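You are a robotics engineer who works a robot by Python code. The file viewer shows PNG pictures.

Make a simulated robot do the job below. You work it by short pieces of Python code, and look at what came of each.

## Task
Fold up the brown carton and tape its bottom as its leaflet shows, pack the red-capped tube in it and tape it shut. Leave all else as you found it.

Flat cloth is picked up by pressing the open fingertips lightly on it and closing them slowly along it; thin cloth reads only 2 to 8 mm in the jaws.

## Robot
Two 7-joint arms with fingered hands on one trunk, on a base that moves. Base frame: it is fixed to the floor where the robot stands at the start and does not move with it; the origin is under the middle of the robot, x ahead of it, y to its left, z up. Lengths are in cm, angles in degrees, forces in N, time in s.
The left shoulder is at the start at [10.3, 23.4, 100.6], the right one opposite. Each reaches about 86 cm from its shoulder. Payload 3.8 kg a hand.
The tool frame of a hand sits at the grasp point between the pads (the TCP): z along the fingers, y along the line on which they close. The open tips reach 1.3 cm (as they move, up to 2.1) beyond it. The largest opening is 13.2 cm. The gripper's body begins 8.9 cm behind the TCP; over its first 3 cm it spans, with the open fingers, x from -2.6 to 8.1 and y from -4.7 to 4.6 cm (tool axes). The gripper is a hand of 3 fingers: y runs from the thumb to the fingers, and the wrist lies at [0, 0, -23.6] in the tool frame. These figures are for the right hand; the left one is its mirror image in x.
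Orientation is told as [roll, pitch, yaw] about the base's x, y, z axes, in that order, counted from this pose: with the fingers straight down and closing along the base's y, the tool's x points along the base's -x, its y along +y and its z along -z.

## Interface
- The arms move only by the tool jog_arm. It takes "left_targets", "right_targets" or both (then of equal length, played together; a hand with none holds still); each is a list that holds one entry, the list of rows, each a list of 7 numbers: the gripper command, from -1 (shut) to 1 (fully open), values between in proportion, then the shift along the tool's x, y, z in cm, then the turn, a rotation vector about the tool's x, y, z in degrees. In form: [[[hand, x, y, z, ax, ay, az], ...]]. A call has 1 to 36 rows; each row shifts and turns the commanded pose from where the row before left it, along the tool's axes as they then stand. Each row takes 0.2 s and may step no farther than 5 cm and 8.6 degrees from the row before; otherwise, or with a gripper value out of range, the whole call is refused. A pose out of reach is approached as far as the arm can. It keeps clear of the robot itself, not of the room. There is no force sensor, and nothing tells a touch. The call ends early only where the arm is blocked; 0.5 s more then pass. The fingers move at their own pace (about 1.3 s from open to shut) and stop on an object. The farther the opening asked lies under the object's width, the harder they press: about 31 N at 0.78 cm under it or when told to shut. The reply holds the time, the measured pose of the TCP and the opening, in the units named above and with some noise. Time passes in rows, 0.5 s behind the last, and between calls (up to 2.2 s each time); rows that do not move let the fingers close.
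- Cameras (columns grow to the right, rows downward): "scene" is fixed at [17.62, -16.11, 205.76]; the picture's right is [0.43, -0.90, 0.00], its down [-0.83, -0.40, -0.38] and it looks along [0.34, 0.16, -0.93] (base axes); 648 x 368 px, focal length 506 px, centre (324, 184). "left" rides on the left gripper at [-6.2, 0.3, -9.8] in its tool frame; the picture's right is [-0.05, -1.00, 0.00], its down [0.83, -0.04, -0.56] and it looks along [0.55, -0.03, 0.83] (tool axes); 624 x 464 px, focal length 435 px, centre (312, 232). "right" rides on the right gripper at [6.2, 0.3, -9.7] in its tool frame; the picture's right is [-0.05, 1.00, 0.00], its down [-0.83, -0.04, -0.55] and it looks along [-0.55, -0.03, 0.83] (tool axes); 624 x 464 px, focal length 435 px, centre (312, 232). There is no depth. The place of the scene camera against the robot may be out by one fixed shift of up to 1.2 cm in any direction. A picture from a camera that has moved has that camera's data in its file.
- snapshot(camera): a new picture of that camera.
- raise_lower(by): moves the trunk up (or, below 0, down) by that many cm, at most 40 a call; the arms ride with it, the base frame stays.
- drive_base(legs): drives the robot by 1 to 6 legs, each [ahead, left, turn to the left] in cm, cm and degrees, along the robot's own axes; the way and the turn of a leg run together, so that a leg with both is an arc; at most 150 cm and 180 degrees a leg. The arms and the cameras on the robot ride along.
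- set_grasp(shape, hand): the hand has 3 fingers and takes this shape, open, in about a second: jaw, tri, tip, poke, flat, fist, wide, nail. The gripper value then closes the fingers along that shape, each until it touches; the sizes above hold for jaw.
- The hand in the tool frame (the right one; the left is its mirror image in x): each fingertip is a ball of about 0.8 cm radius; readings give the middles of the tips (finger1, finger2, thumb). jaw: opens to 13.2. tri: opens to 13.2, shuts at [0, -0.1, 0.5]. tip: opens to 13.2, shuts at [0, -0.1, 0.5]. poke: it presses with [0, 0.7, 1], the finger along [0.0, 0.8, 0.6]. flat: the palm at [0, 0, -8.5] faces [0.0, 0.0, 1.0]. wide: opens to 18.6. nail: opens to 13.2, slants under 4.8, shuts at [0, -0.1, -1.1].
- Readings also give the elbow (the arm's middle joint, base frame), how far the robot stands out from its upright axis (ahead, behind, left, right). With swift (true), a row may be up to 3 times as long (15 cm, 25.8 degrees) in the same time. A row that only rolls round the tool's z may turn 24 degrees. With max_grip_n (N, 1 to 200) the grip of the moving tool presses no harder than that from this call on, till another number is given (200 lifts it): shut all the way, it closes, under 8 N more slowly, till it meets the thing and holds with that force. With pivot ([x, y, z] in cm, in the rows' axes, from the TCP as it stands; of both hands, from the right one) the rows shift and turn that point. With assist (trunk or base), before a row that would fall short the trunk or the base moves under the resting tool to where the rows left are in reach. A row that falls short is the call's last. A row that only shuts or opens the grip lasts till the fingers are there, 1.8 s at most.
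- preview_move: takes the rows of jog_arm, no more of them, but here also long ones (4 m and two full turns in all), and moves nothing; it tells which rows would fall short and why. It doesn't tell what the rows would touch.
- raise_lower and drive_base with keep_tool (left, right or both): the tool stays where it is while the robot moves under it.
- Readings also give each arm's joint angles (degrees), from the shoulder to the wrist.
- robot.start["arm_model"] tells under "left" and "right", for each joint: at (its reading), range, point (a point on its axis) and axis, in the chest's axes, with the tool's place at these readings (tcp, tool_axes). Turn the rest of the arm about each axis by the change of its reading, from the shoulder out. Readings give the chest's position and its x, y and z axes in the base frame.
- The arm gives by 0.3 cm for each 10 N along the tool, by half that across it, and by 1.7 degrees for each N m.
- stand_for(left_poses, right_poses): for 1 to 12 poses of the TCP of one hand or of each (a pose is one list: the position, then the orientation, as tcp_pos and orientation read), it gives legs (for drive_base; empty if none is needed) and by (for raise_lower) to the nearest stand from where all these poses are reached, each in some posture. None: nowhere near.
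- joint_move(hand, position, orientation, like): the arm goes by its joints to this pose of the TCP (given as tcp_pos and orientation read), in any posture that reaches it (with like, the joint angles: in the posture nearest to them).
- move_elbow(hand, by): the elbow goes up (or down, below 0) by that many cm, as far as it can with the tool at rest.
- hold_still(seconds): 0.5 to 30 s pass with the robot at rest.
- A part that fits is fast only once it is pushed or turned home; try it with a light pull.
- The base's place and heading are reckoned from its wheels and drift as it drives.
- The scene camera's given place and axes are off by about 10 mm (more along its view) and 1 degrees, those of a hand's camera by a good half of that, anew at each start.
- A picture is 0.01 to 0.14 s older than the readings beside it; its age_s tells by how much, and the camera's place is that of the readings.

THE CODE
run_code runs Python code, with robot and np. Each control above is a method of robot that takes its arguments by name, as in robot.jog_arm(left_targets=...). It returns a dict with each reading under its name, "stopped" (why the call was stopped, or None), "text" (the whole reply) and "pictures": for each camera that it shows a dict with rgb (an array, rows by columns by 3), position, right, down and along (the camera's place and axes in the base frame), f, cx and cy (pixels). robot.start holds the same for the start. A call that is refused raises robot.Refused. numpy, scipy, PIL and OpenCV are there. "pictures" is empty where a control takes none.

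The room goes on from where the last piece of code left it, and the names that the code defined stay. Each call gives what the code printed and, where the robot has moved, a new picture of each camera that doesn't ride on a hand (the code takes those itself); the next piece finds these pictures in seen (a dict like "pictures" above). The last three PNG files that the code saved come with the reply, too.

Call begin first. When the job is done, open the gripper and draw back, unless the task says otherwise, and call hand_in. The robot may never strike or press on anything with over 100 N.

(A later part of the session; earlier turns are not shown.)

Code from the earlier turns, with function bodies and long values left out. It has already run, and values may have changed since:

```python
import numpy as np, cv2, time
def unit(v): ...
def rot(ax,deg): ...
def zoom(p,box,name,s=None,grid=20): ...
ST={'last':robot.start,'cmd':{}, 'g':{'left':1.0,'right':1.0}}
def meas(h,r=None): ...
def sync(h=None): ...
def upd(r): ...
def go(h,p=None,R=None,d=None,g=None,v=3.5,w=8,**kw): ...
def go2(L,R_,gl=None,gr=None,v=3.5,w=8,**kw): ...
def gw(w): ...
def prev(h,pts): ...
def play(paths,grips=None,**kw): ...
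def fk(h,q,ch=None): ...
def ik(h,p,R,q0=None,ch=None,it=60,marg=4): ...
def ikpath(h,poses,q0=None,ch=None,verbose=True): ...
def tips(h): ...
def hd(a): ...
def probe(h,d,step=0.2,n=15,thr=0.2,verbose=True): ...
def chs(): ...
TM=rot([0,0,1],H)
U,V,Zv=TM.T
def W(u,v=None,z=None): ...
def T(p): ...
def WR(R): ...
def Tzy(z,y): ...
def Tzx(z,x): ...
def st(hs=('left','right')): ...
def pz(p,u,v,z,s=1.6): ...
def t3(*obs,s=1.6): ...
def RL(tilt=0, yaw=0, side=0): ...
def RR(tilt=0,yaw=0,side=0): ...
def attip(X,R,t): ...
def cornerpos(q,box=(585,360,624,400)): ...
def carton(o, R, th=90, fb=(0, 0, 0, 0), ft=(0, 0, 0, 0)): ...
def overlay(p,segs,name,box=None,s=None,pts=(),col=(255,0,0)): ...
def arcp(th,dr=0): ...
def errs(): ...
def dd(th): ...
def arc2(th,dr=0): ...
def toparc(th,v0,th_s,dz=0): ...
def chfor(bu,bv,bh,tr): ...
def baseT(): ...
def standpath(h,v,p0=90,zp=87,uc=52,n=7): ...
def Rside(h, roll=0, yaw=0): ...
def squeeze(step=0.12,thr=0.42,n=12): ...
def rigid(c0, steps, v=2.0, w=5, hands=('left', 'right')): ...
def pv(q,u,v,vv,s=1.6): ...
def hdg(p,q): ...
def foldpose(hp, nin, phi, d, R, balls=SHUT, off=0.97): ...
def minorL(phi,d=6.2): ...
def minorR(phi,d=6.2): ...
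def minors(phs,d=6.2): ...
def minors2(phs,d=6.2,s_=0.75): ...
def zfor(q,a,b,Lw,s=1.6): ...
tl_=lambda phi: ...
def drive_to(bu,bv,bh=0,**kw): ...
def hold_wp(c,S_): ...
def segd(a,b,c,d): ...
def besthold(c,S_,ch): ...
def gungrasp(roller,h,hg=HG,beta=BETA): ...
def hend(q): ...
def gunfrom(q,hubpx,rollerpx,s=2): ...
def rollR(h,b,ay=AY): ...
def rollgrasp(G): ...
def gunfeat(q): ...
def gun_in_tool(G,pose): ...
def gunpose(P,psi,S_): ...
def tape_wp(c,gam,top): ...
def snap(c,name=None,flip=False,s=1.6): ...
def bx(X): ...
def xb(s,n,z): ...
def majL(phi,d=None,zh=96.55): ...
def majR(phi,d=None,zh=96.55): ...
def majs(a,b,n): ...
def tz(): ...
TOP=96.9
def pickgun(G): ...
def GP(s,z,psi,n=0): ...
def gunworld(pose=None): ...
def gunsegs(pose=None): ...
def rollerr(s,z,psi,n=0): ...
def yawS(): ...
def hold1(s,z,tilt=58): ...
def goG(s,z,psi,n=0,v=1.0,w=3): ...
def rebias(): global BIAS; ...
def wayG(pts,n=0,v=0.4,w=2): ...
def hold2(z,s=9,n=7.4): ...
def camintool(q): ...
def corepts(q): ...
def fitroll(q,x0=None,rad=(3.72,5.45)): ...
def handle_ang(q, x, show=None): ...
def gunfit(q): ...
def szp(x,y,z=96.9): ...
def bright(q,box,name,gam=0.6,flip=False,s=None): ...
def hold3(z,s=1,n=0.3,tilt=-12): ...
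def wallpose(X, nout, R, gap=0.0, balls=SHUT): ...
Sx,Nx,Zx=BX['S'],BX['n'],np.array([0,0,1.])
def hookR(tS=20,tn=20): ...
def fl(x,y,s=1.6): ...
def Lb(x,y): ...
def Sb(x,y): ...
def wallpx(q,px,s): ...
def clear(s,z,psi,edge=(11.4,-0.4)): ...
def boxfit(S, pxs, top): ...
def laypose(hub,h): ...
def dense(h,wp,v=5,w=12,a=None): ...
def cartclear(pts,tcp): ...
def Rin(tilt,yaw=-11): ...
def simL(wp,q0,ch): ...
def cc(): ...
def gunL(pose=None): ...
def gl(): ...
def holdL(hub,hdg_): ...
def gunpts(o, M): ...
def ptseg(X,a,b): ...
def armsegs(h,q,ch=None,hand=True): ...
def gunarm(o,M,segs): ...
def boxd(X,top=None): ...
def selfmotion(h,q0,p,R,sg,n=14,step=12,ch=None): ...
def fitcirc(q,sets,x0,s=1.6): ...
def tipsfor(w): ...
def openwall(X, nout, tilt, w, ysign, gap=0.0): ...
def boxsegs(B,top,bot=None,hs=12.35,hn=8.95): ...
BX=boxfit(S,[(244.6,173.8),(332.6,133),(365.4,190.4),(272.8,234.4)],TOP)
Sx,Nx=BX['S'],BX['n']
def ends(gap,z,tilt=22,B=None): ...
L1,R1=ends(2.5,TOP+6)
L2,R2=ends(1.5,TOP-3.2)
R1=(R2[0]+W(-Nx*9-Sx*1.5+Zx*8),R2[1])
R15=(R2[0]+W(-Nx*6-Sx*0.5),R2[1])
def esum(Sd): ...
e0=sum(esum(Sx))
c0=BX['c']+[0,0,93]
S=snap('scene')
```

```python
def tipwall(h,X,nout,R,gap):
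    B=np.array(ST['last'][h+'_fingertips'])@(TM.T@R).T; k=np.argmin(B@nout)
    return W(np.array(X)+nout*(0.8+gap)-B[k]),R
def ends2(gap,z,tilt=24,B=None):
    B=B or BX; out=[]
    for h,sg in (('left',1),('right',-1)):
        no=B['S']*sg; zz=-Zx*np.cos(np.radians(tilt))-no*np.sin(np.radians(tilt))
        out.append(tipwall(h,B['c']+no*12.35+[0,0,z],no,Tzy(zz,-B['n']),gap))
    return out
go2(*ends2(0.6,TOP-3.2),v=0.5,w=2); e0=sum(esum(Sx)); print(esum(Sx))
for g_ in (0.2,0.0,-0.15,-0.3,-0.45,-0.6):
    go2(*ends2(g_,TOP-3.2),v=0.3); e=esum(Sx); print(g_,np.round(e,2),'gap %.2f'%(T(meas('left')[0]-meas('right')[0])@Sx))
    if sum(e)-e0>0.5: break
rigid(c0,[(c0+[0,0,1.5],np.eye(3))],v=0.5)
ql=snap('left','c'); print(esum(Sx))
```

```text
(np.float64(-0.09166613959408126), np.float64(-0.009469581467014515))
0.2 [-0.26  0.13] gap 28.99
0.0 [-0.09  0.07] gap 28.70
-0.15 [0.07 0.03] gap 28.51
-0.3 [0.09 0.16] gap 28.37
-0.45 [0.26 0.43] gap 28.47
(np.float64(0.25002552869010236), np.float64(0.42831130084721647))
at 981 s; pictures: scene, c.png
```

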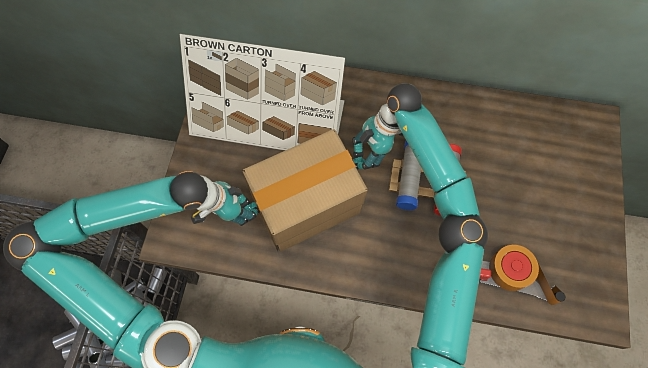

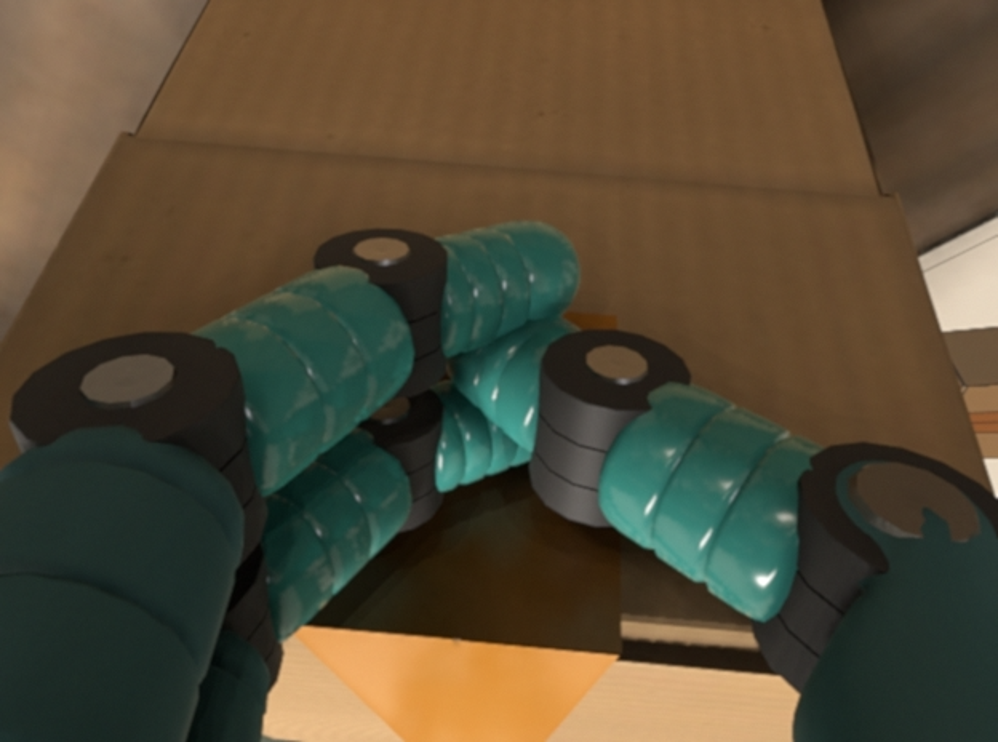

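```python
c1=c0+[0,0,1.5]; cN=np.array([53,0,94.8]); Rz=rot([0,0,1],-36.7)
rigid(c1,[((c1+cN)/2+[-1,0,0],rot([0,0,1],-15)),(cN,Rz)],v=1.0,w=2.5); print(esum(np.array([0,1.,0])))
S=snap('scene'); zoom(S,(200,140,400,300),'a.png',grid=10,s=6); st()
```

```text
(np.float64(0.4343884019961853), np.float64(0.35568460484557984))
L T [53.17 14.29 95.  ] z [-0.   -0.4  -0.92] y [-1.   -0.    0.01] w 0.0 | err [ 0.28  0.43 -0.18] 0.7 | q [104  93 -69 107 -59  76  37] elb [ 28.  40. 116.]
R T [ 52.71 -14.28  95.12] z [-0.    0.4  -0.92] y [-1.  0.  0.] w 0.0 | err [-0.07 -0.36 -0.15] 0.5 | q [108  60 -63 110 -76  75  75] elb [ 43. -51. 112.]
at 985 s; pictures: scene, a.png
```

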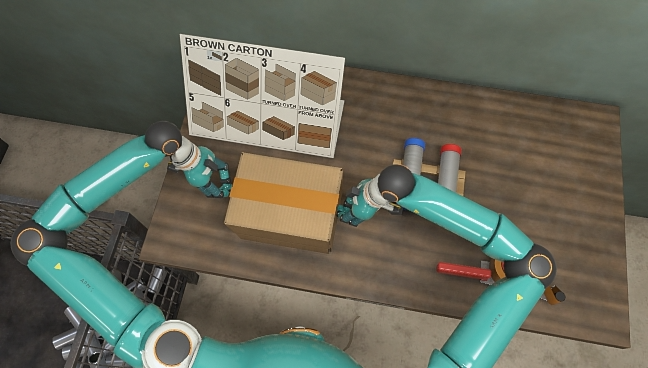

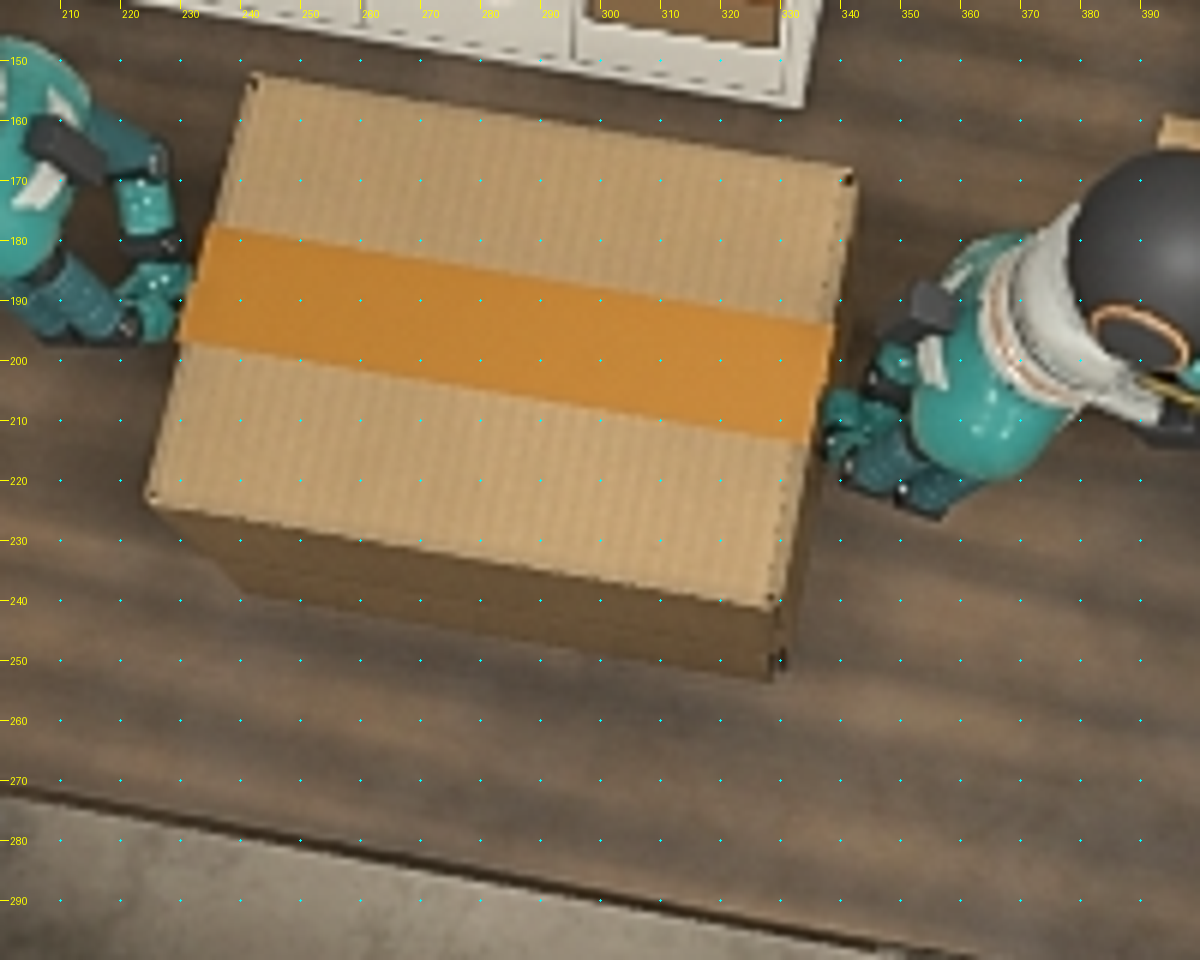

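```python
rigid(cN,[(cN-[0,0,1.85],np.eye(3))],v=0.3); errs()
go2((ST['cmd']['left'][0]+W(0,2.5,0),None),(ST['cmd']['right'][0]-W(0,2.5,0),None),v=0.6)
S=snap('scene'); zoom(S,(200,140,400,300),'a.png',grid=10,s=6)
for bu,bv,tr in ((4,0,8),(4,0,2),(8,0,2),(0,0,2)):
  ch=chfor(bu,bv,0,tr)
  for h,sg in (('left',1),('right',-1)):
    q_=[90,60,-60,100,-60,50,0]; o=[]
    for ro,z in ((-90,90),(-45,95),(0,95),(45,95),(90,90),(90,85)):
        q_,e,an=ik(h,W(53,sg*13.6,z),Rside(h,ro),q_,ch); o.append((np.round(q_[4:]).astype(int).tolist(),round(e+an)))
    print(bu,tr,h,o,np.round(q_),np.round(T(fk(h,q_,ch)[2][3])))
```

```text
Lerr [ 0.17  0.29 -0.07] Rerr [ 0.07 -0.4  -0.23] [0.06, 0.19, -0.06] [[1.23, -0.08, 0.3], [-1.17, -0.35, 0.12], [-0.02, 0.01, 0.03]]
4 8 left [([-49, 73, -166], 0), ([-41, 66, -119], 0), ([-31, 61, -82], 0), ([-20, 58, -45], 0), ([-11, 58, -14], 0), ([-13, 61, -18], 0)] [ 53.  66. -44.  88. -13.  61. -18.] [27. 49. 94.]
4 8 right [([-49, 73, -166], 0), ([-41, 66, -119], 0), ([-31, 61, -82], 0), ([-20, 58, -45], 0), ([-11, 58, -14], 0), ([-13, 61, -18], 0)] [ 53.  66. -44.  88. -13.  61. -18.] [ 27. -49.  94.]
4 2 left [([-46, 69, -158], 0), ([-36, 62, -113], 0), ([-25, 57, -78], 0), ([-13, 54, -43], 0), ([-5, 54, -11], 0), ([-7, 56, -16], 0)] [ 59.  75. -43.  98.  -7.  56. -16.] [28. 51. 93.]
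4 2 right [([-46, 69, -158], 0), ([-36, 62, -113], 0), ([-25, 57, -78], 0), ([-13, 54, -43], 0), ([-5, 54, -11], 0), ([-7, 56, -16], 0)] [ 59.  75. -43.  98.  -7.  56. -16.] [ 28. -51.  93.]
8 2 left [([-45, 66, -157], 0), ([-34, 58, -113], 0), ([-22, 53, -80], 0), ([-8, 51, -47], 0), ([-1, 51, -16], 0), ([-4, 53, -20], 0)] [ 52.  80. -40. 106.  -4.  53. -20.] [29. 53. 94.]
8 2 right [([-45, 66, -157], 0), ([-34, 58, -113], 0), ([-22, 53, -80], 0), ([-9, 51, -47], 0), ([-1, 51, -16], 0), ([-4, 53, -20], 0)] [ 52.  80. -40. 106.  -4.  53. -20.] [ 29. -53.  94.]
0 2 left [([-47, 72, -160], 0), ([-38, 66, -114], 0), ([-28, 62, -76], 0), ([-17, 59, -40], 0), ([-9, 59, -8], 0), ([-10, 60, -13], 0)] [ 65.  70. -44.  88. -10.  60. -13.] [26. 49. 92.]
0 2 right [([-47, 72, -160], 0), ([-38, 66, -114], 0), ([-28, 62, -76], 0), ([-17, 59, -40], 0), ([-9, 58, -8], 0), ([-10, 60, -13], 0)] [ 65.  70. -44.  88. -10.  60. -13.] [ 26. -49.  92.]
at 988 s; pictures: scene, a.png
```

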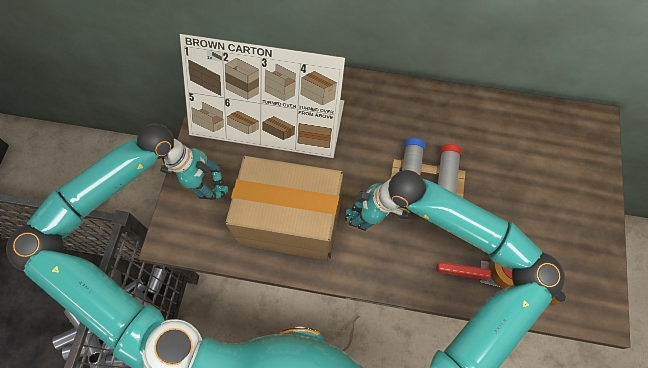

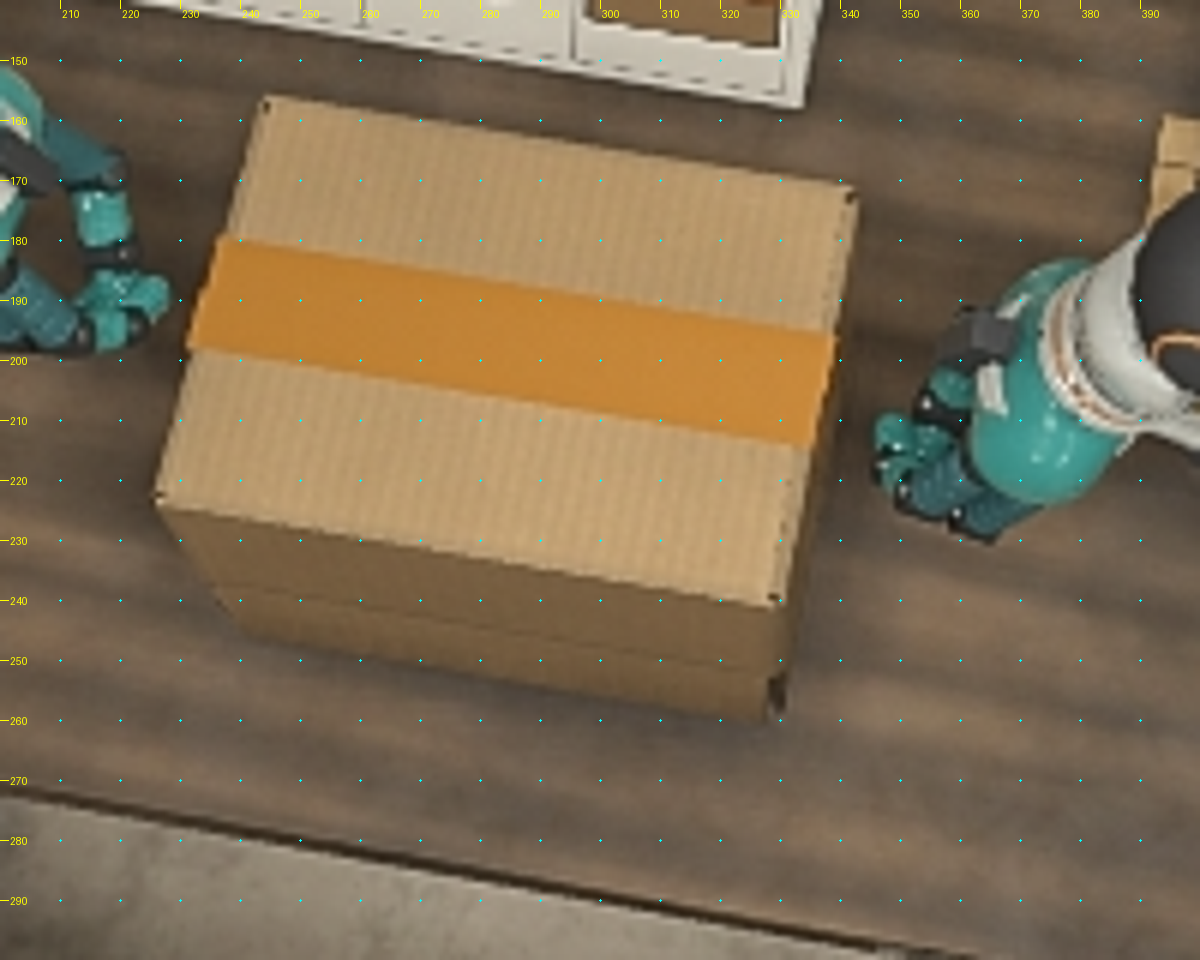

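```python
go2((ST['cmd']['left'][0]+W(0,3,7),None),(ST['cmd']['right'][0]+W(0,-3,7),None),v=2,gl=gw(6),gr=gw(6))
drive_to(4,0,0); r=upd(robot.raise_lower(by=-4)); sync(); st()
for h,sg in (('left',1),('right',-1)):
    q_=[60,70,-45,95,-10,58,-14]; o=[]
    for ro,z,dv in ((90,89.6,0),(135,96,3),(180,96,6),(225,96,6),(270,96,6),(270,85.4,6)):
        q_,e,an=ik(h,W(53,sg*13.6+dv,z),Rside(h,ro),q_); o.append((np.round(q_[3:]).astype(int).tolist(),round(e+an)))
    print(h,o,np.round(T(fk(h,q_)[2][3])))
```

```text
base [ 3.8 -0.3  1.1] None {}
L T [50.99 31.01 96.25] z [-0.   -0.4  -0.91] y [-1. -0.  0.] w 5.96 | err [0. 0. 0.] 0.0 | q [ 82  93 -31 101 -60  94  36] elb [ 26.  53. 109.]
R T [50.85 -7.42 98.35] z [-0.02  0.42 -0.91] y [-1.   -0.    0.02] w 6.04 | err [0. 0. 0.] 0.0 | q [105  64 -43 109 -71  91  74] elb [ 40. -42. 107.]
left [([97, -8, 57, -12], 0), ([99, 3, 60, 31], 0), ([96, 9, 65, 71], 0), ([96, 12, 66, 114], 0), ([96, 15, 66, 156], 0), ([88, 15, 69, 143], 0)] [ 29.  51. 102.]
right [([99, -7, 55, -14], 0), ([106, 2, 48, 32], 0), ([108, 9, 44, 71], 0), ([108, 16, 45, 110], 0), ([108, 22, 46, 149], 0), ([99, 24, 50, 136], 0)] [ 35. -48. 102.]
at 992 s; pictures: scene
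```

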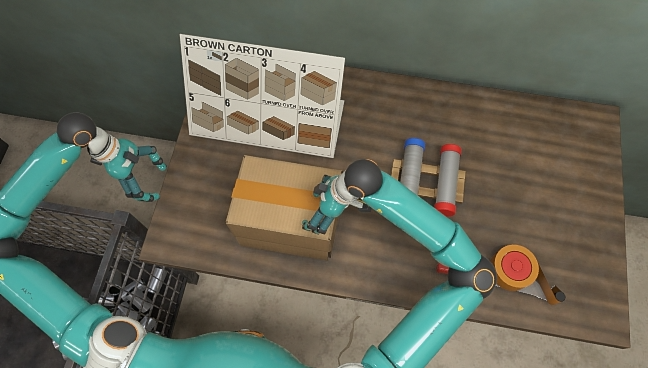

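```python
print(r['stopped'],{k:v for k,v in r.items() if k not in robot.start},r['trunk travel left (down, up)']); print(T(tips('right')))
go('right',d=[0,0,5],v=1.5); st(); print(T(tips('right')))
go('right',d=W(0,-14,2),v=2.5)
S=snap('scene'); zoom(S,(200,140,400,300),'a.png',grid=10,s=6)
qr=snap('right','b')
```

```text
None {} [-34.8, 13.3]
[[47.4  -8.46 97.82]
 [47.02 -6.13 98.52]
 [54.77 -7.23 97.91]]
L T [51.16 31.03 96.18] z [-0.   -0.4  -0.92] y [-1. -0.  0.] w 5.96 | err [ 0.17  0.02 -0.07] 0.1 | q [ 82  93 -31 101 -60  94  36] elb [ 26.  53. 109.]
R T [ 50.94  -7.5  101.31] z [-0.    0.41 -0.91] y [-1. -0.  0.] w 6.0 | err [ 0.09 -0.08 -2.04] 1.4 | q [110  64 -42 107 -70  94  75] elb [ 41. -42. 109.]
[[ 47.13  -8.41 100.37]
 [ 47.11  -6.19 101.39]
 [ 54.83  -7.36 100.93]]
at 995 s; pictures: scene, a.png, b.png
```

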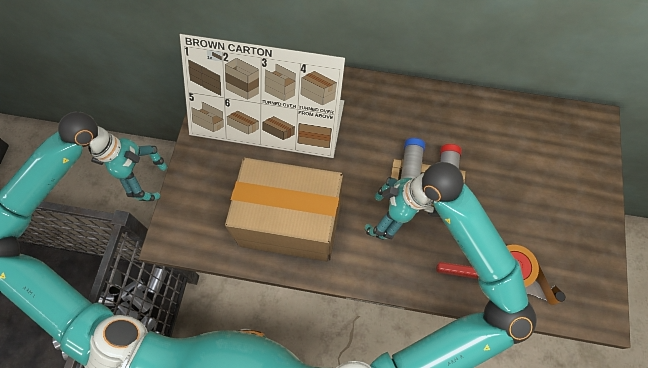

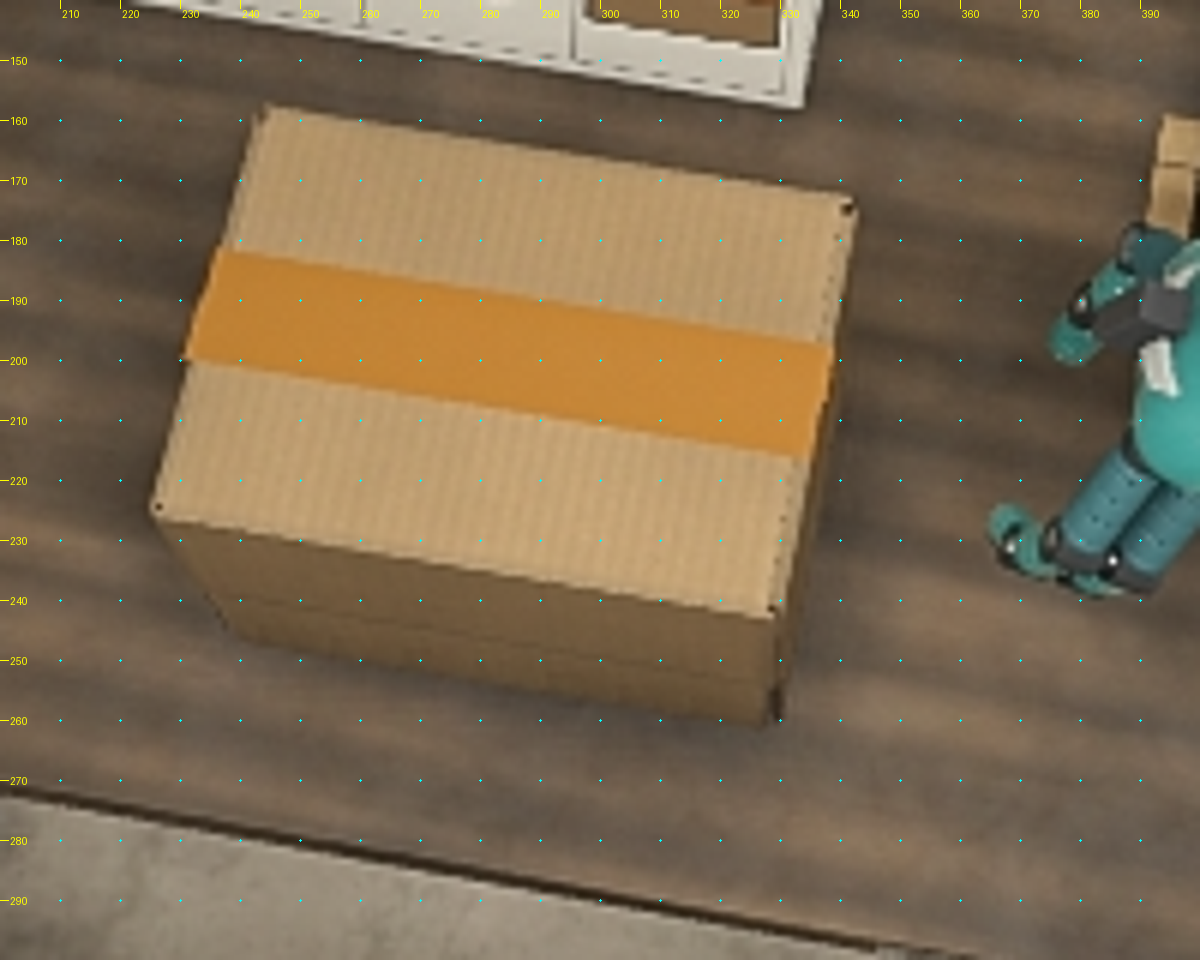

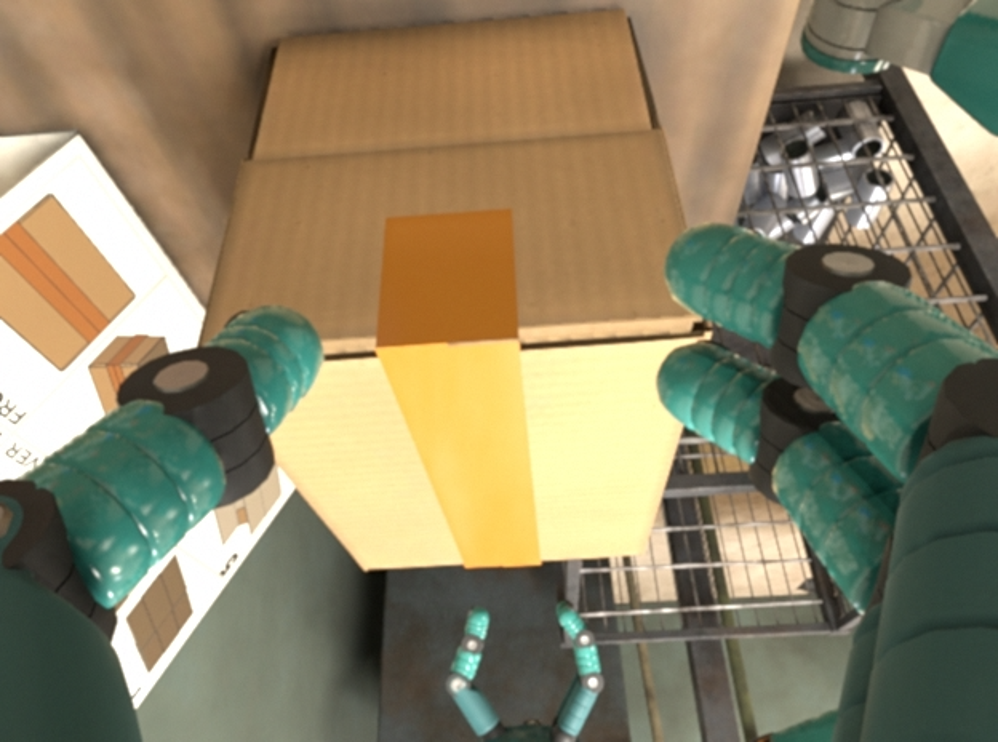

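```python
sync()
for px in [(372,569),(640,553),(697,330),(378,347),(519,340)]: print(px,pz(qr,*px,TOP-0.1))
for px in [(243.5,159.3),(341.2,174.6),(328.3,241.3),(226.5,224.4)]: print(pz(S,*px,TOP-0.3,1))
ql=snap('left','a')
```

```text
(372, 569) [60.65 12.29 96.8 ]
(640, 553) [43.7  11.75 96.8 ]
(697, 330) [ 44.59 -12.23  96.8 ]
(378, 347) [ 55.27 -12.33  96.8 ]
(519, 340) [ 50.53 -12.25  96.8 ]
[61.   12.13 96.6 ]
[ 61.   -11.81  96.6 ]
[ 44.32 -11.61  96.6 ]
[44.27 12.12 96.6 ]
at 995 s; pictures: a.png
```

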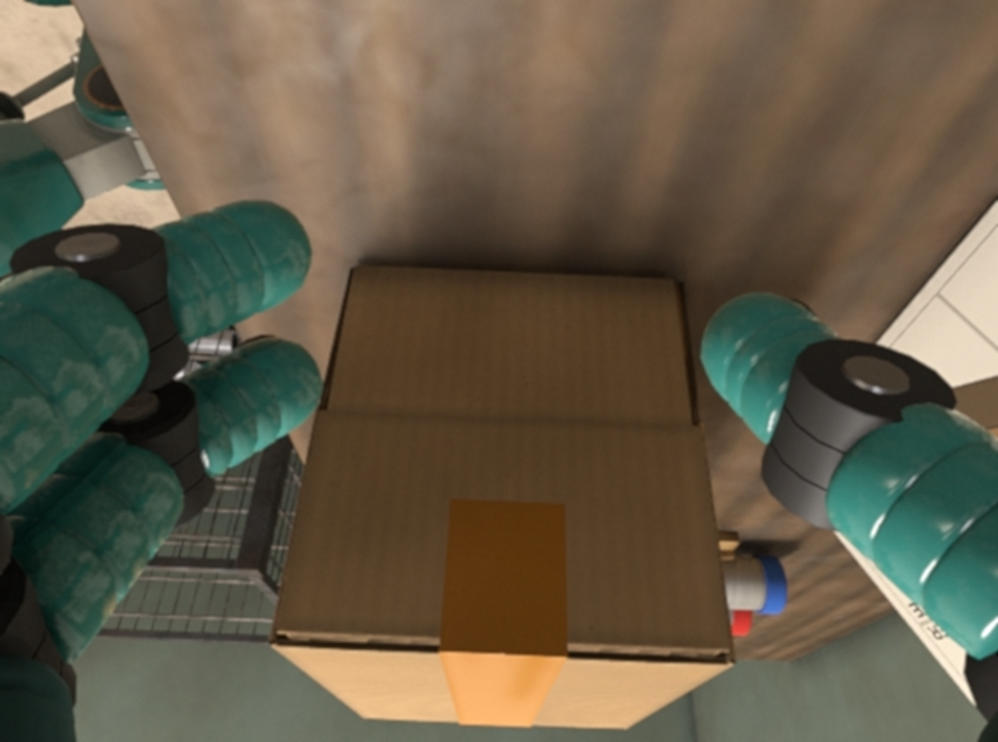

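```python
A=pz(ql,441,653,TOP); B=pz(ql,566,655,TOP); print(A,B,pz(ql,277,632,TOP-0.55),pz(ql,731,654,TOP-0.55))
C=(pz(qr,378,347,TOP)+pz(qr,519,340,TOP))/2; A=(A+B)/2; cB=(A+C)/2; yawB=np.degrees(np.arctan2(*(A-C)[1::-1]))-90; print(cB,yawB,np.linalg.norm(A-C))
Sd=hd(90+yawB)
def sides(gap,z,roll,c=None):
    c=cB if c is None else c
    return [(W(np.array([c[0],c[1],z])+Sd*sg*(12.3+1.3+gap)),Rside(h,roll,yawB)) for h,sg in (('left',1),('right',-1))]
L_,R_=sides(3,93,90)
for h,P_ in (('left',L_),('right',R_)):
    qs,wst=ikpath(h,dense(h,[P_],6,15),verbose=False); print(wst,np.round(qs[-1]))
go2(*sides(4,95,90),v=2.5,w=6); st()
```

```text
[49.7  12.07 96.9 ] [54.32 12.62 96.9 ] [43.46 11.9  96.35] [61.06 11.11 96.35]
[52.45 -0.05 96.9 ] 2.015263737862 24.793868785990007
(np.float64(0.0004315832393467856), np.float64(0.0028333939563761033)) [ 47.  74. -21. 102. -17.  58.  -1.]
(np.float64(0.00047132883827119944), np.float64(0.003598673428179943)) [ 48.  70. -17.  97. -22.  65.   4.]
L T [51.75 17.56 95.08] z [ 0.04 -1.    0.  ] y [-1.   -0.04 -0.  ] w 5.96 | err [-0.08  0.02  0.08] 0.3 | q [ 46  75 -17 102 -17  60   2] elb [23. 53. 95.]
R T [ 52.95 -17.7   94.97] z [-0.03  1.   -0.  ] y [-1.   -0.03  0.  ] w 6.0 | err [-0.11 -0.06 -0.03] 0.1 | q [ 47  69 -12  97 -25  67   9] elb [ 26. -51.  92.]
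at 998 s; pictures: scene
```

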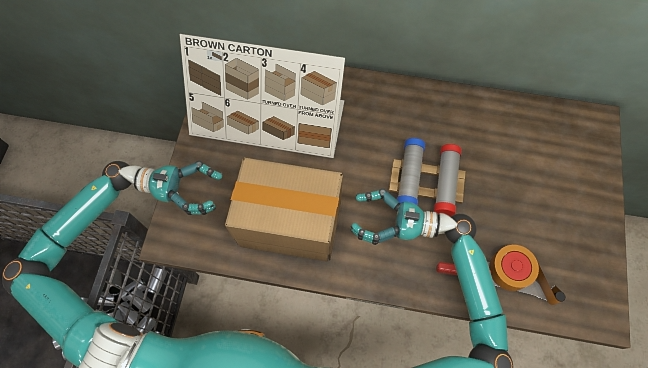

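```python
for h in ('left','right'):
    upd(robot.move_elbow(hand=h,by=6))
sync(); go2(*sides(1.5,89.8,90),v=1.2); st(); cc()
go2(*sides(0.5,89.8,90),v=0.4); e0=sum(esum(Sd)); print(esum(Sd))
for g_ in (0.2,0.0,-0.15,-0.3,-0.45,-0.6,-0.75):
    go2(*sides(g_,89.8,90),v=0.3); e=esum(Sd); print(g_,np.round(e,2),'gap %.2f'%(T(meas('left')[0]-meas('right')[0])@Sd))
    if sum(e)-e0>0.85: break
print(ST['last']['left_fingertips'],ST['last']['right_fingertips']); st()
ql=snap('left','a'); qr=snap('right','b')
```

```text
L T [51.96 14.97 89.73] z [ 0.03 -1.    0.  ] y [-1.   -0.03 -0.  ] w 5.96 | err [ 0.04 -0.07 -0.07] 0.2 | q [ 57  79 -42 101  -4  55 -16] elb [26. 53. 97.]
R T [ 52.9  -15.01  89.79] z [-0.03  1.   -0.  ] y [-1.   -0.03  0.  ] w 6.0 | err [-0.08  0.13 -0.01] 0.2 | q [ 53  74 -32  97 -14  61  -8] elb [ 27. -52.  94.]
clear [11.2, 4.1, 4.6] shoulder [ 12.  24. 104.] elb [26. 52. 97.] q [ 57  79 -42 101  -4  55 -16]
(np.float64(-0.007761109752349976), np.float64(0.05546867573455665))
0.2 [-0.    0.23] gap 27.82
0.0 [0.19 0.18] gap 27.57
-0.15 [0.29 0.37] gap 27.57
-0.3 [0.43 0.51] gap 27.55
[[-1.19, 3.84, 0.45], [1.28, 3.82, 0.49], [-0.04, -3.93, 0.35]] [[1.21, 3.81, 0.5], [-1.23, 3.83, 0.47], [0.03, -3.89, 0.4]]
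L T [51.96 13.68 89.65] z [ 0.03 -1.   -0.  ] y [-1.   -0.03 -0.  ] w 5.97 | err [-0.02  0.43 -0.15] 0.4 | q [ 58  78 -43 102  -5  53 -15] elb [26. 52. 97.]
R T [ 52.9  -13.85  90.  ] z [-0.03  1.   -0.  ] y [-1.   -0.03  0.  ] w 5.97 | err [-0.02 -0.51  0.2 ] 0.2 | q [ 55  73 -34  98 -14  59  -8] elb [ 28. -51.  94.]
at 1005 s; pictures: scene, a.png, b.png
```

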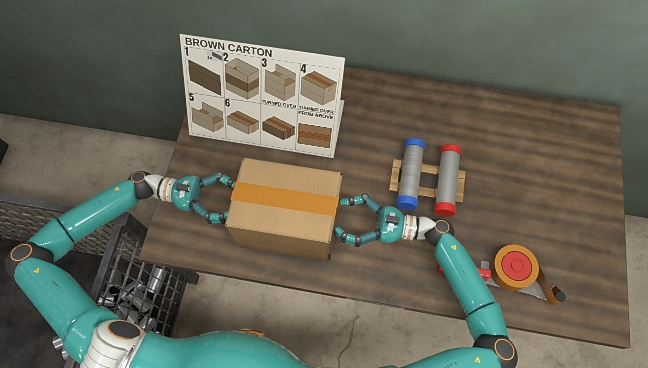

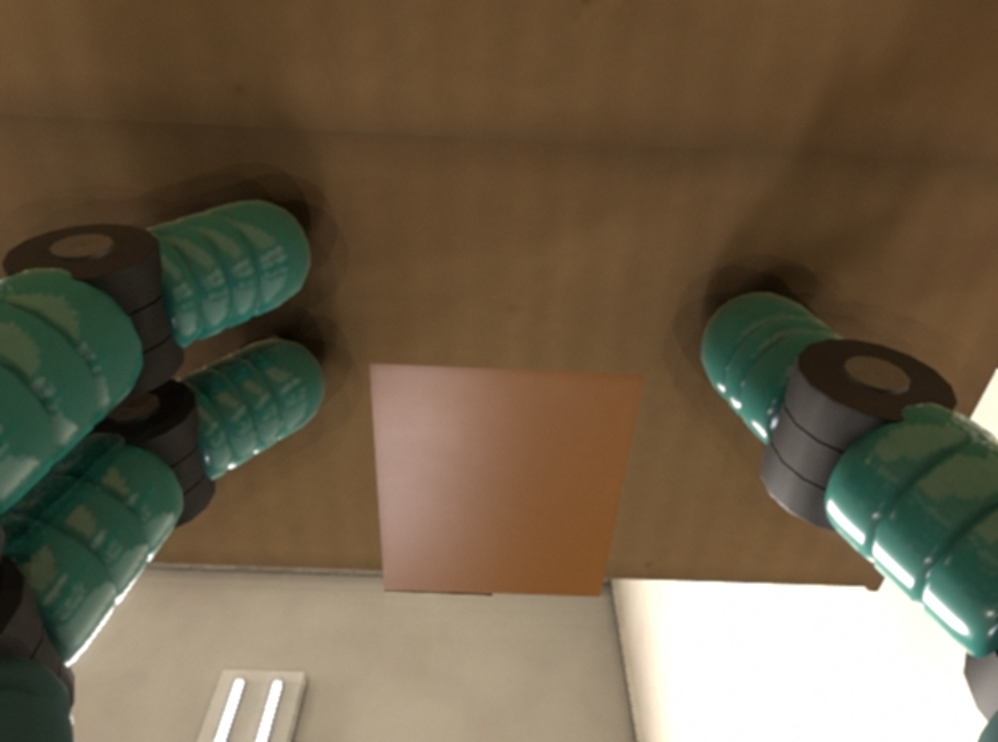

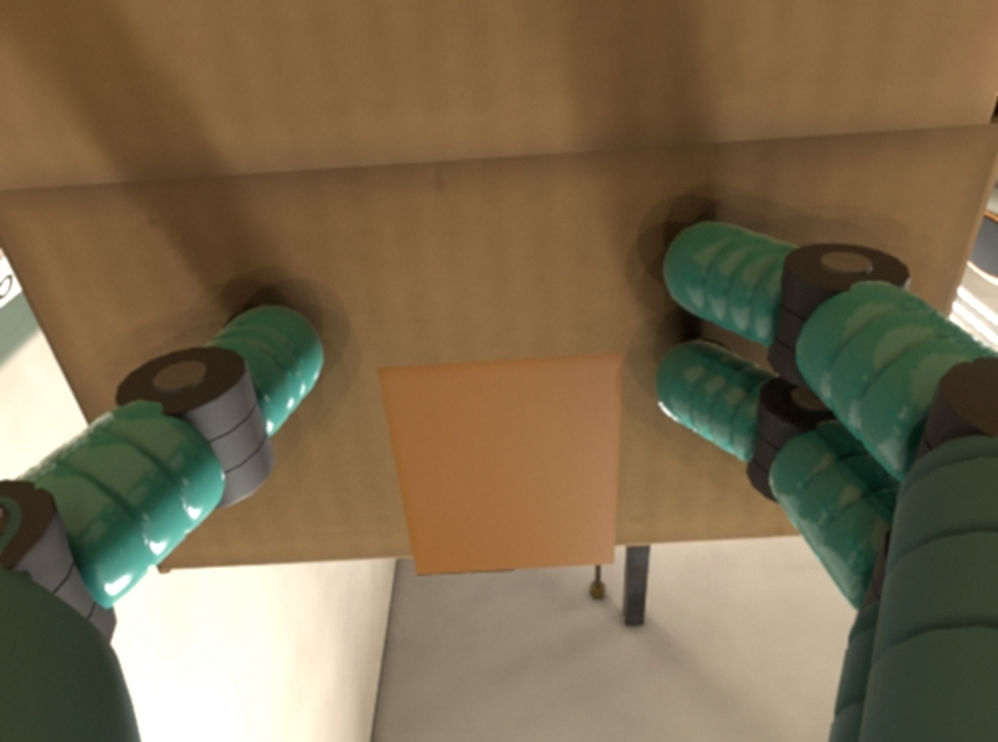

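```python
c0=np.array([cB[0],cB[1],89.8]); c1=c0+[0,2,7]
rigid(c0,[(c0+[0,0,2],np.eye(3)),(c1,np.eye(3))],v=0.8); print(esum(Sd)); ql=snap('left','a')
for i in range(2):
    ok=rigid(c1,[(c1,rot(Sd,45))],w=4); print(ok,esum(Sd))
    if not ok: break
st(); ql=snap('left','b')
```

```text
(np.float64(0.5608815329783274), np.float64(0.4588502214886715))
True (np.float64(0.5308354127021481), np.float64(0.49767513545401276))
True (np.float64(0.4978630278629097), np.float64(0.6079291416174354))
L T [52.05 15.75 96.67] z [ 0.03 -1.    0.01] y [0.   0.01 1.  ] w 5.94 | err [ 0.07  0.5  -0.13] 0.8 | q [ 74  90 -58 105  10  56  70] elb [ 26.  53. 105.]
R T [ 53.07 -11.94  96.66] z [-0.03  1.   -0.01] y [0.   0.01 1.  ] w 5.93 | err [ 0.15 -0.6  -0.14] 0.4 | q [ 74  85 -54 104   4  53  77] elb [ 29. -52. 103.]
at 1013 s; pictures: scene, a.png, b.png
```

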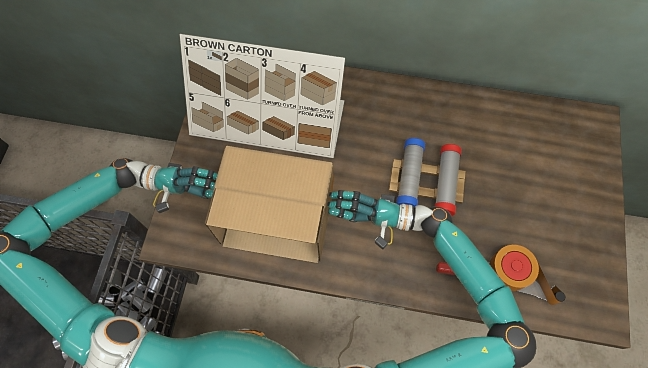

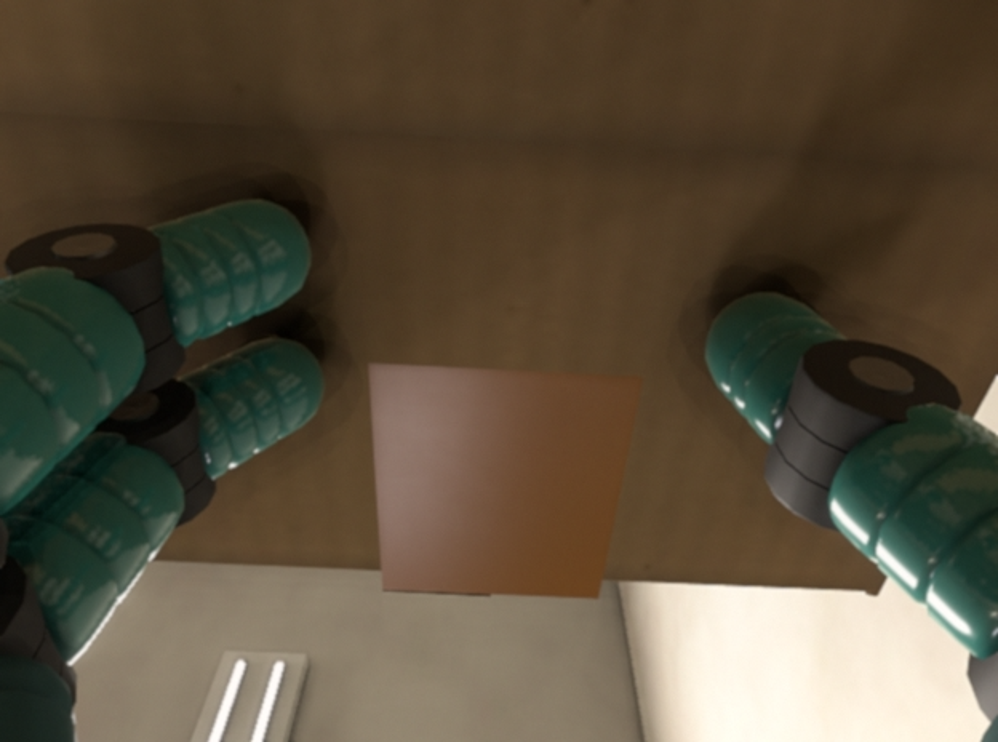

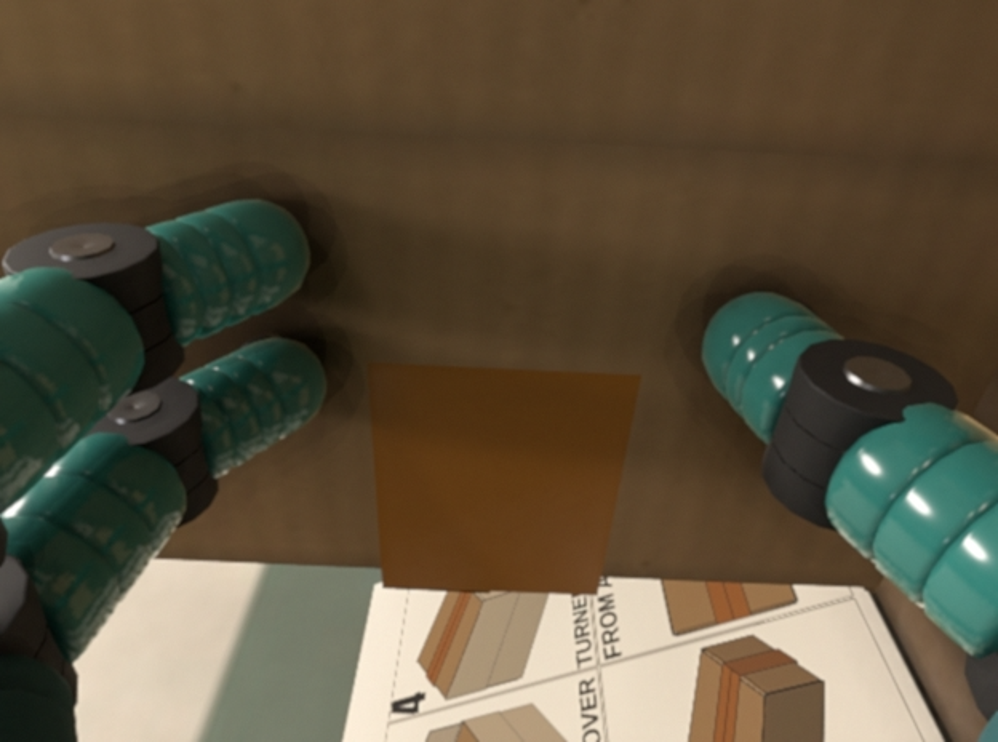

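```python
for i in range(2):
    ok=rigid(c1,[(c1,rot(Sd,45))],w=4); print(ok,esum(Sd))
    if not ok: break
c2=np.array([53.5,4,89.0])
if ok:
    rigid(c1,[(c2+[0,0,5],np.eye(3)),(c2,np.eye(3))],v=1.0); st(); cc(); ql=snap('left','b')
```

```text
True (np.float64(0.3585540100885443), np.float64(0.49417303026487963))
True (np.float64(0.5134854593434157), np.float64(0.39327365841669626))
L T [53.09 17.78 88.64] z [ 0.04 -1.    0.  ] y [ 1.    0.04 -0.  ] w 6.05 | err [ 0.06  0.48 -0.36] 0.2 | q [ 81  86 -78  96  16  62 146] elb [ 28.  52. 103.]
R T [53.91 -9.83 88.84] z [-0.03  1.   -0.01] y [1.   0.03 0.  ] w 6.07 | err [-0.05 -0.54 -0.16] 0.5 | q [ 84  79 -77  99  13  53 149] elb [ 33. -50. 102.]
clear [16.6, 2.7, 3.2] shoulder [ 13.  24. 104.] elb [ 28.  52. 104.] q [ 81  86 -78  96  16  62 146]
at 1021 s; pictures: scene, b.png
```

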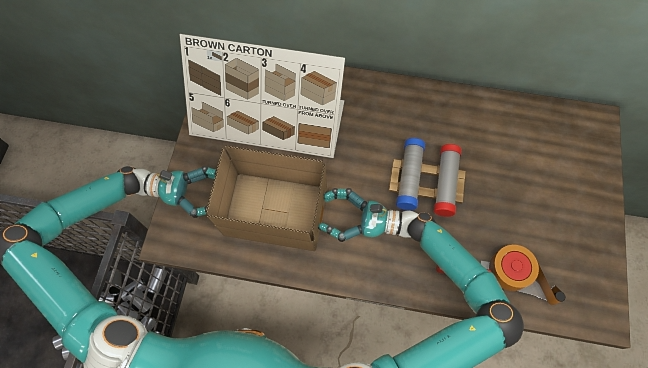

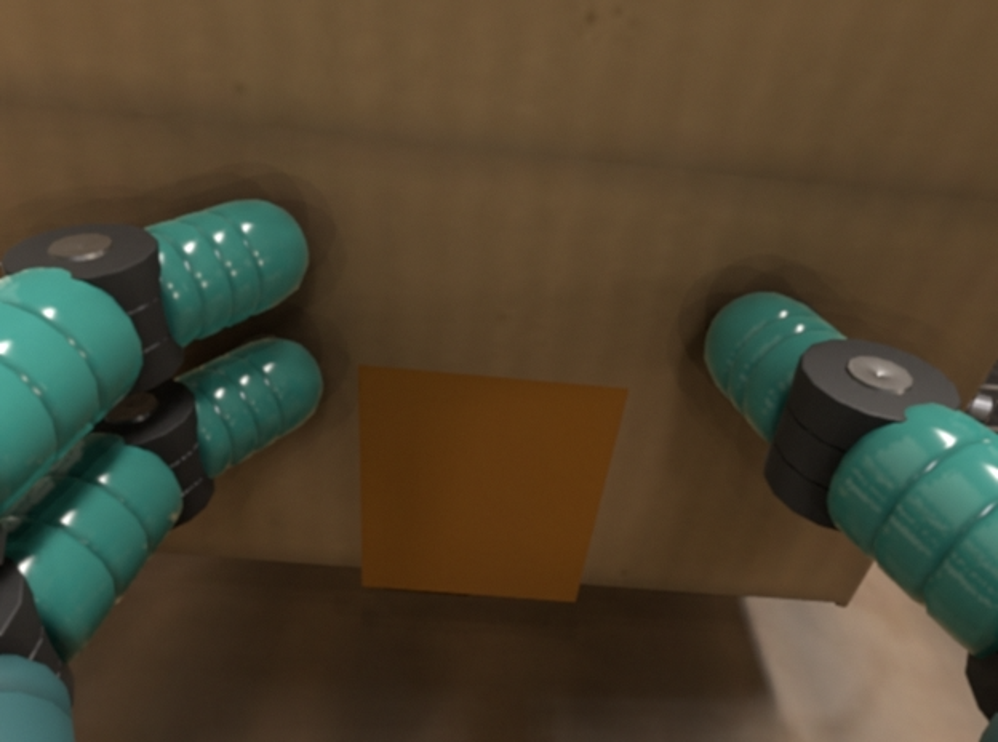

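```python
c3=np.array([55,2.8,86.3]); rigid(c2,[(c2*[0,0,1]+c3*[1,1,0],rot(Sd,1.5)),(c3,rot(Sd,1.5))],v=0.6); cc()
ez=lambda: [round((meas(h)[0]-ST['cmd'][h][0])[2],2) for h in ('left','right')]
e0=sum(ez()); print(ez())
for i in range(6):
    rigid(c3,[(c3-[0,0,0.25],np.eye(3))],v=0.3); c3=c3-[0,0,0.25]; print(c3[2],ez())
    if sum(ez())-e0>0.3: break
ql=snap('left','b'); cc()
```

```text
clear [14.7, 0.2, 0.7] shoulder [ 13.  24. 104.] elb [ 30.  51. 101.] q [ 81  80 -79  91  15  62 146]
[np.float64(-0.1), np.float64(-0.22)]
86.05 [np.float64(-0.21), np.float64(-0.02)]
85.8 [np.float64(-0.09), np.float64(-0.11)]
85.55 [np.float64(-0.06), np.float64(-0.05)]
85.3 [np.float64(-0.07), np.float64(-0.09)]
85.05 [np.float64(0.02), np.float64(0.1)]
clear [14.1, -0.7, -0.2] shoulder [ 13.  24. 104.] elb [ 30.  51. 101.] q [ 80  79 -79  90  14  62 145]
at 1027 s; pictures: scene, b.png
```

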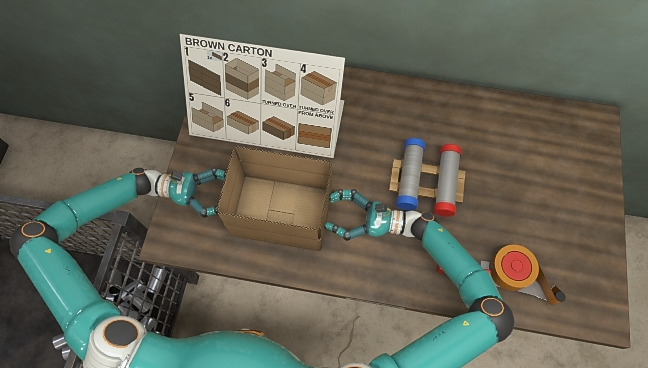

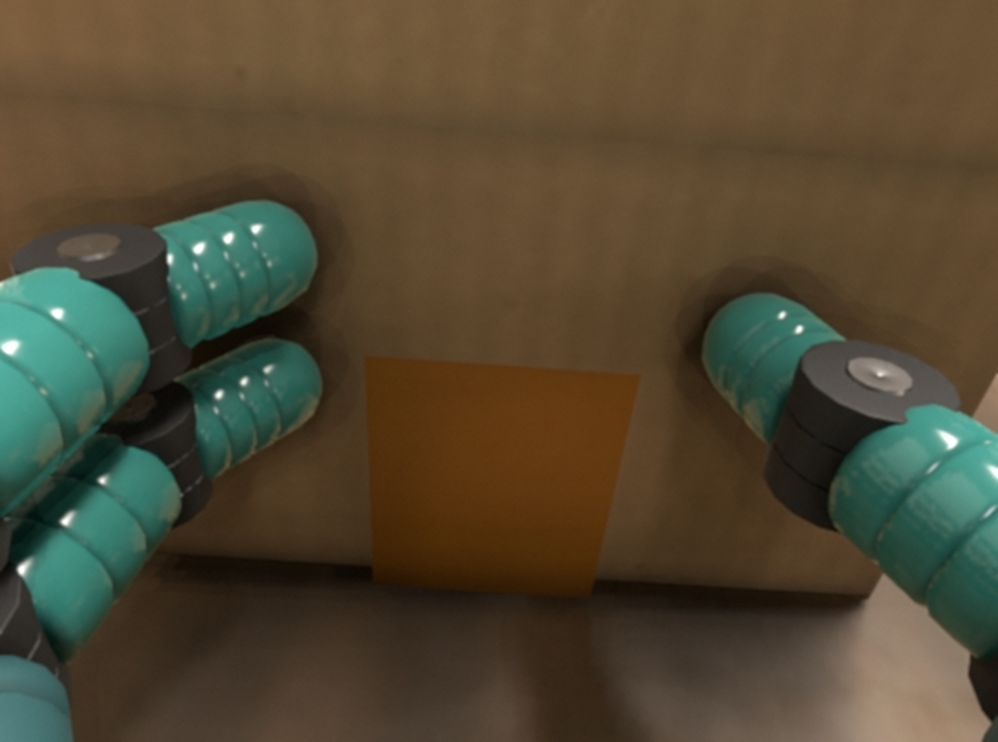

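```python
def both(dl,dr,**kw): return go2((ST['cmd']['left'][0]+W(dl),None),(ST['cmd']['right'][0]+W(dr),None),**kw)
both([0,1.0,0.1],[0,-1.0,0.1],v=0.3); both([0,1.5,3],[0,-1.5,3],v=1); both([0,2,12],[0,-2,12],v=2.5); cc()
PL=[(W(54,24,104),Rside('left',180)),(W(52,26,108),rot(U,45)@Rside('left',100)),(W(50,26,110),RL(10,20))]
PR=[(W(54,-20,104),Rside('right',180)),(W(54,-26,108),rot(U,-45)@Rside('right',100)),(W(55,-35,110),RR(10,-10))]
for h,P_ in (('left',PL),('right',PR)):
    qs,wst=ikpath(h,dense(h,P_,6,15),verbose=False); print(wst,np.round(qs[-1]))
for a,b in zip(PL,PR):
    if not go2(a,b,v=3,w=8,gl=gw(8),gr=gw(9)): break
st(); S=snap('scene'); zoom(S,(200,130,400,290),'a.png',grid=10,s=6)
```

```text
clear [19.8, 13.9, 14.4] shoulder [ 13.  24. 105.] elb [ 26.  53. 109.] q [ 92  94 -76  96  15  66 163]
(np.float64(0.003049939886214518), np.float64(0.015713817931038227)) [144.  83. -73. 104. -68. 110. -14.]
(np.float64(0.003174567469034484), np.float64(0.016498355548604564)) [145.  91. -81.  92. -73. 109. -44.]
L T [ 50.08  25.92 109.85] z [ 0.16  0.07 -0.99] y [-0.34  0.94  0.01] w 7.84 | err [ 0.08 -0.08 -0.15] 0.6 | q [141  83 -72 104 -68 110 -14] elb [ 31.  46. 121.]
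R T [ 55.04 -34.85 110.13] z [ 0.17 -0.04 -0.98] y [-0.17 -0.99  0.01] w 8.83 | err [0.04 0.15 0.13] 0.7 | q [134  89 -67  93 -76 112 -43] elb [ 30. -49. 118.]
at 1040 s; pictures: scene, a.png
```

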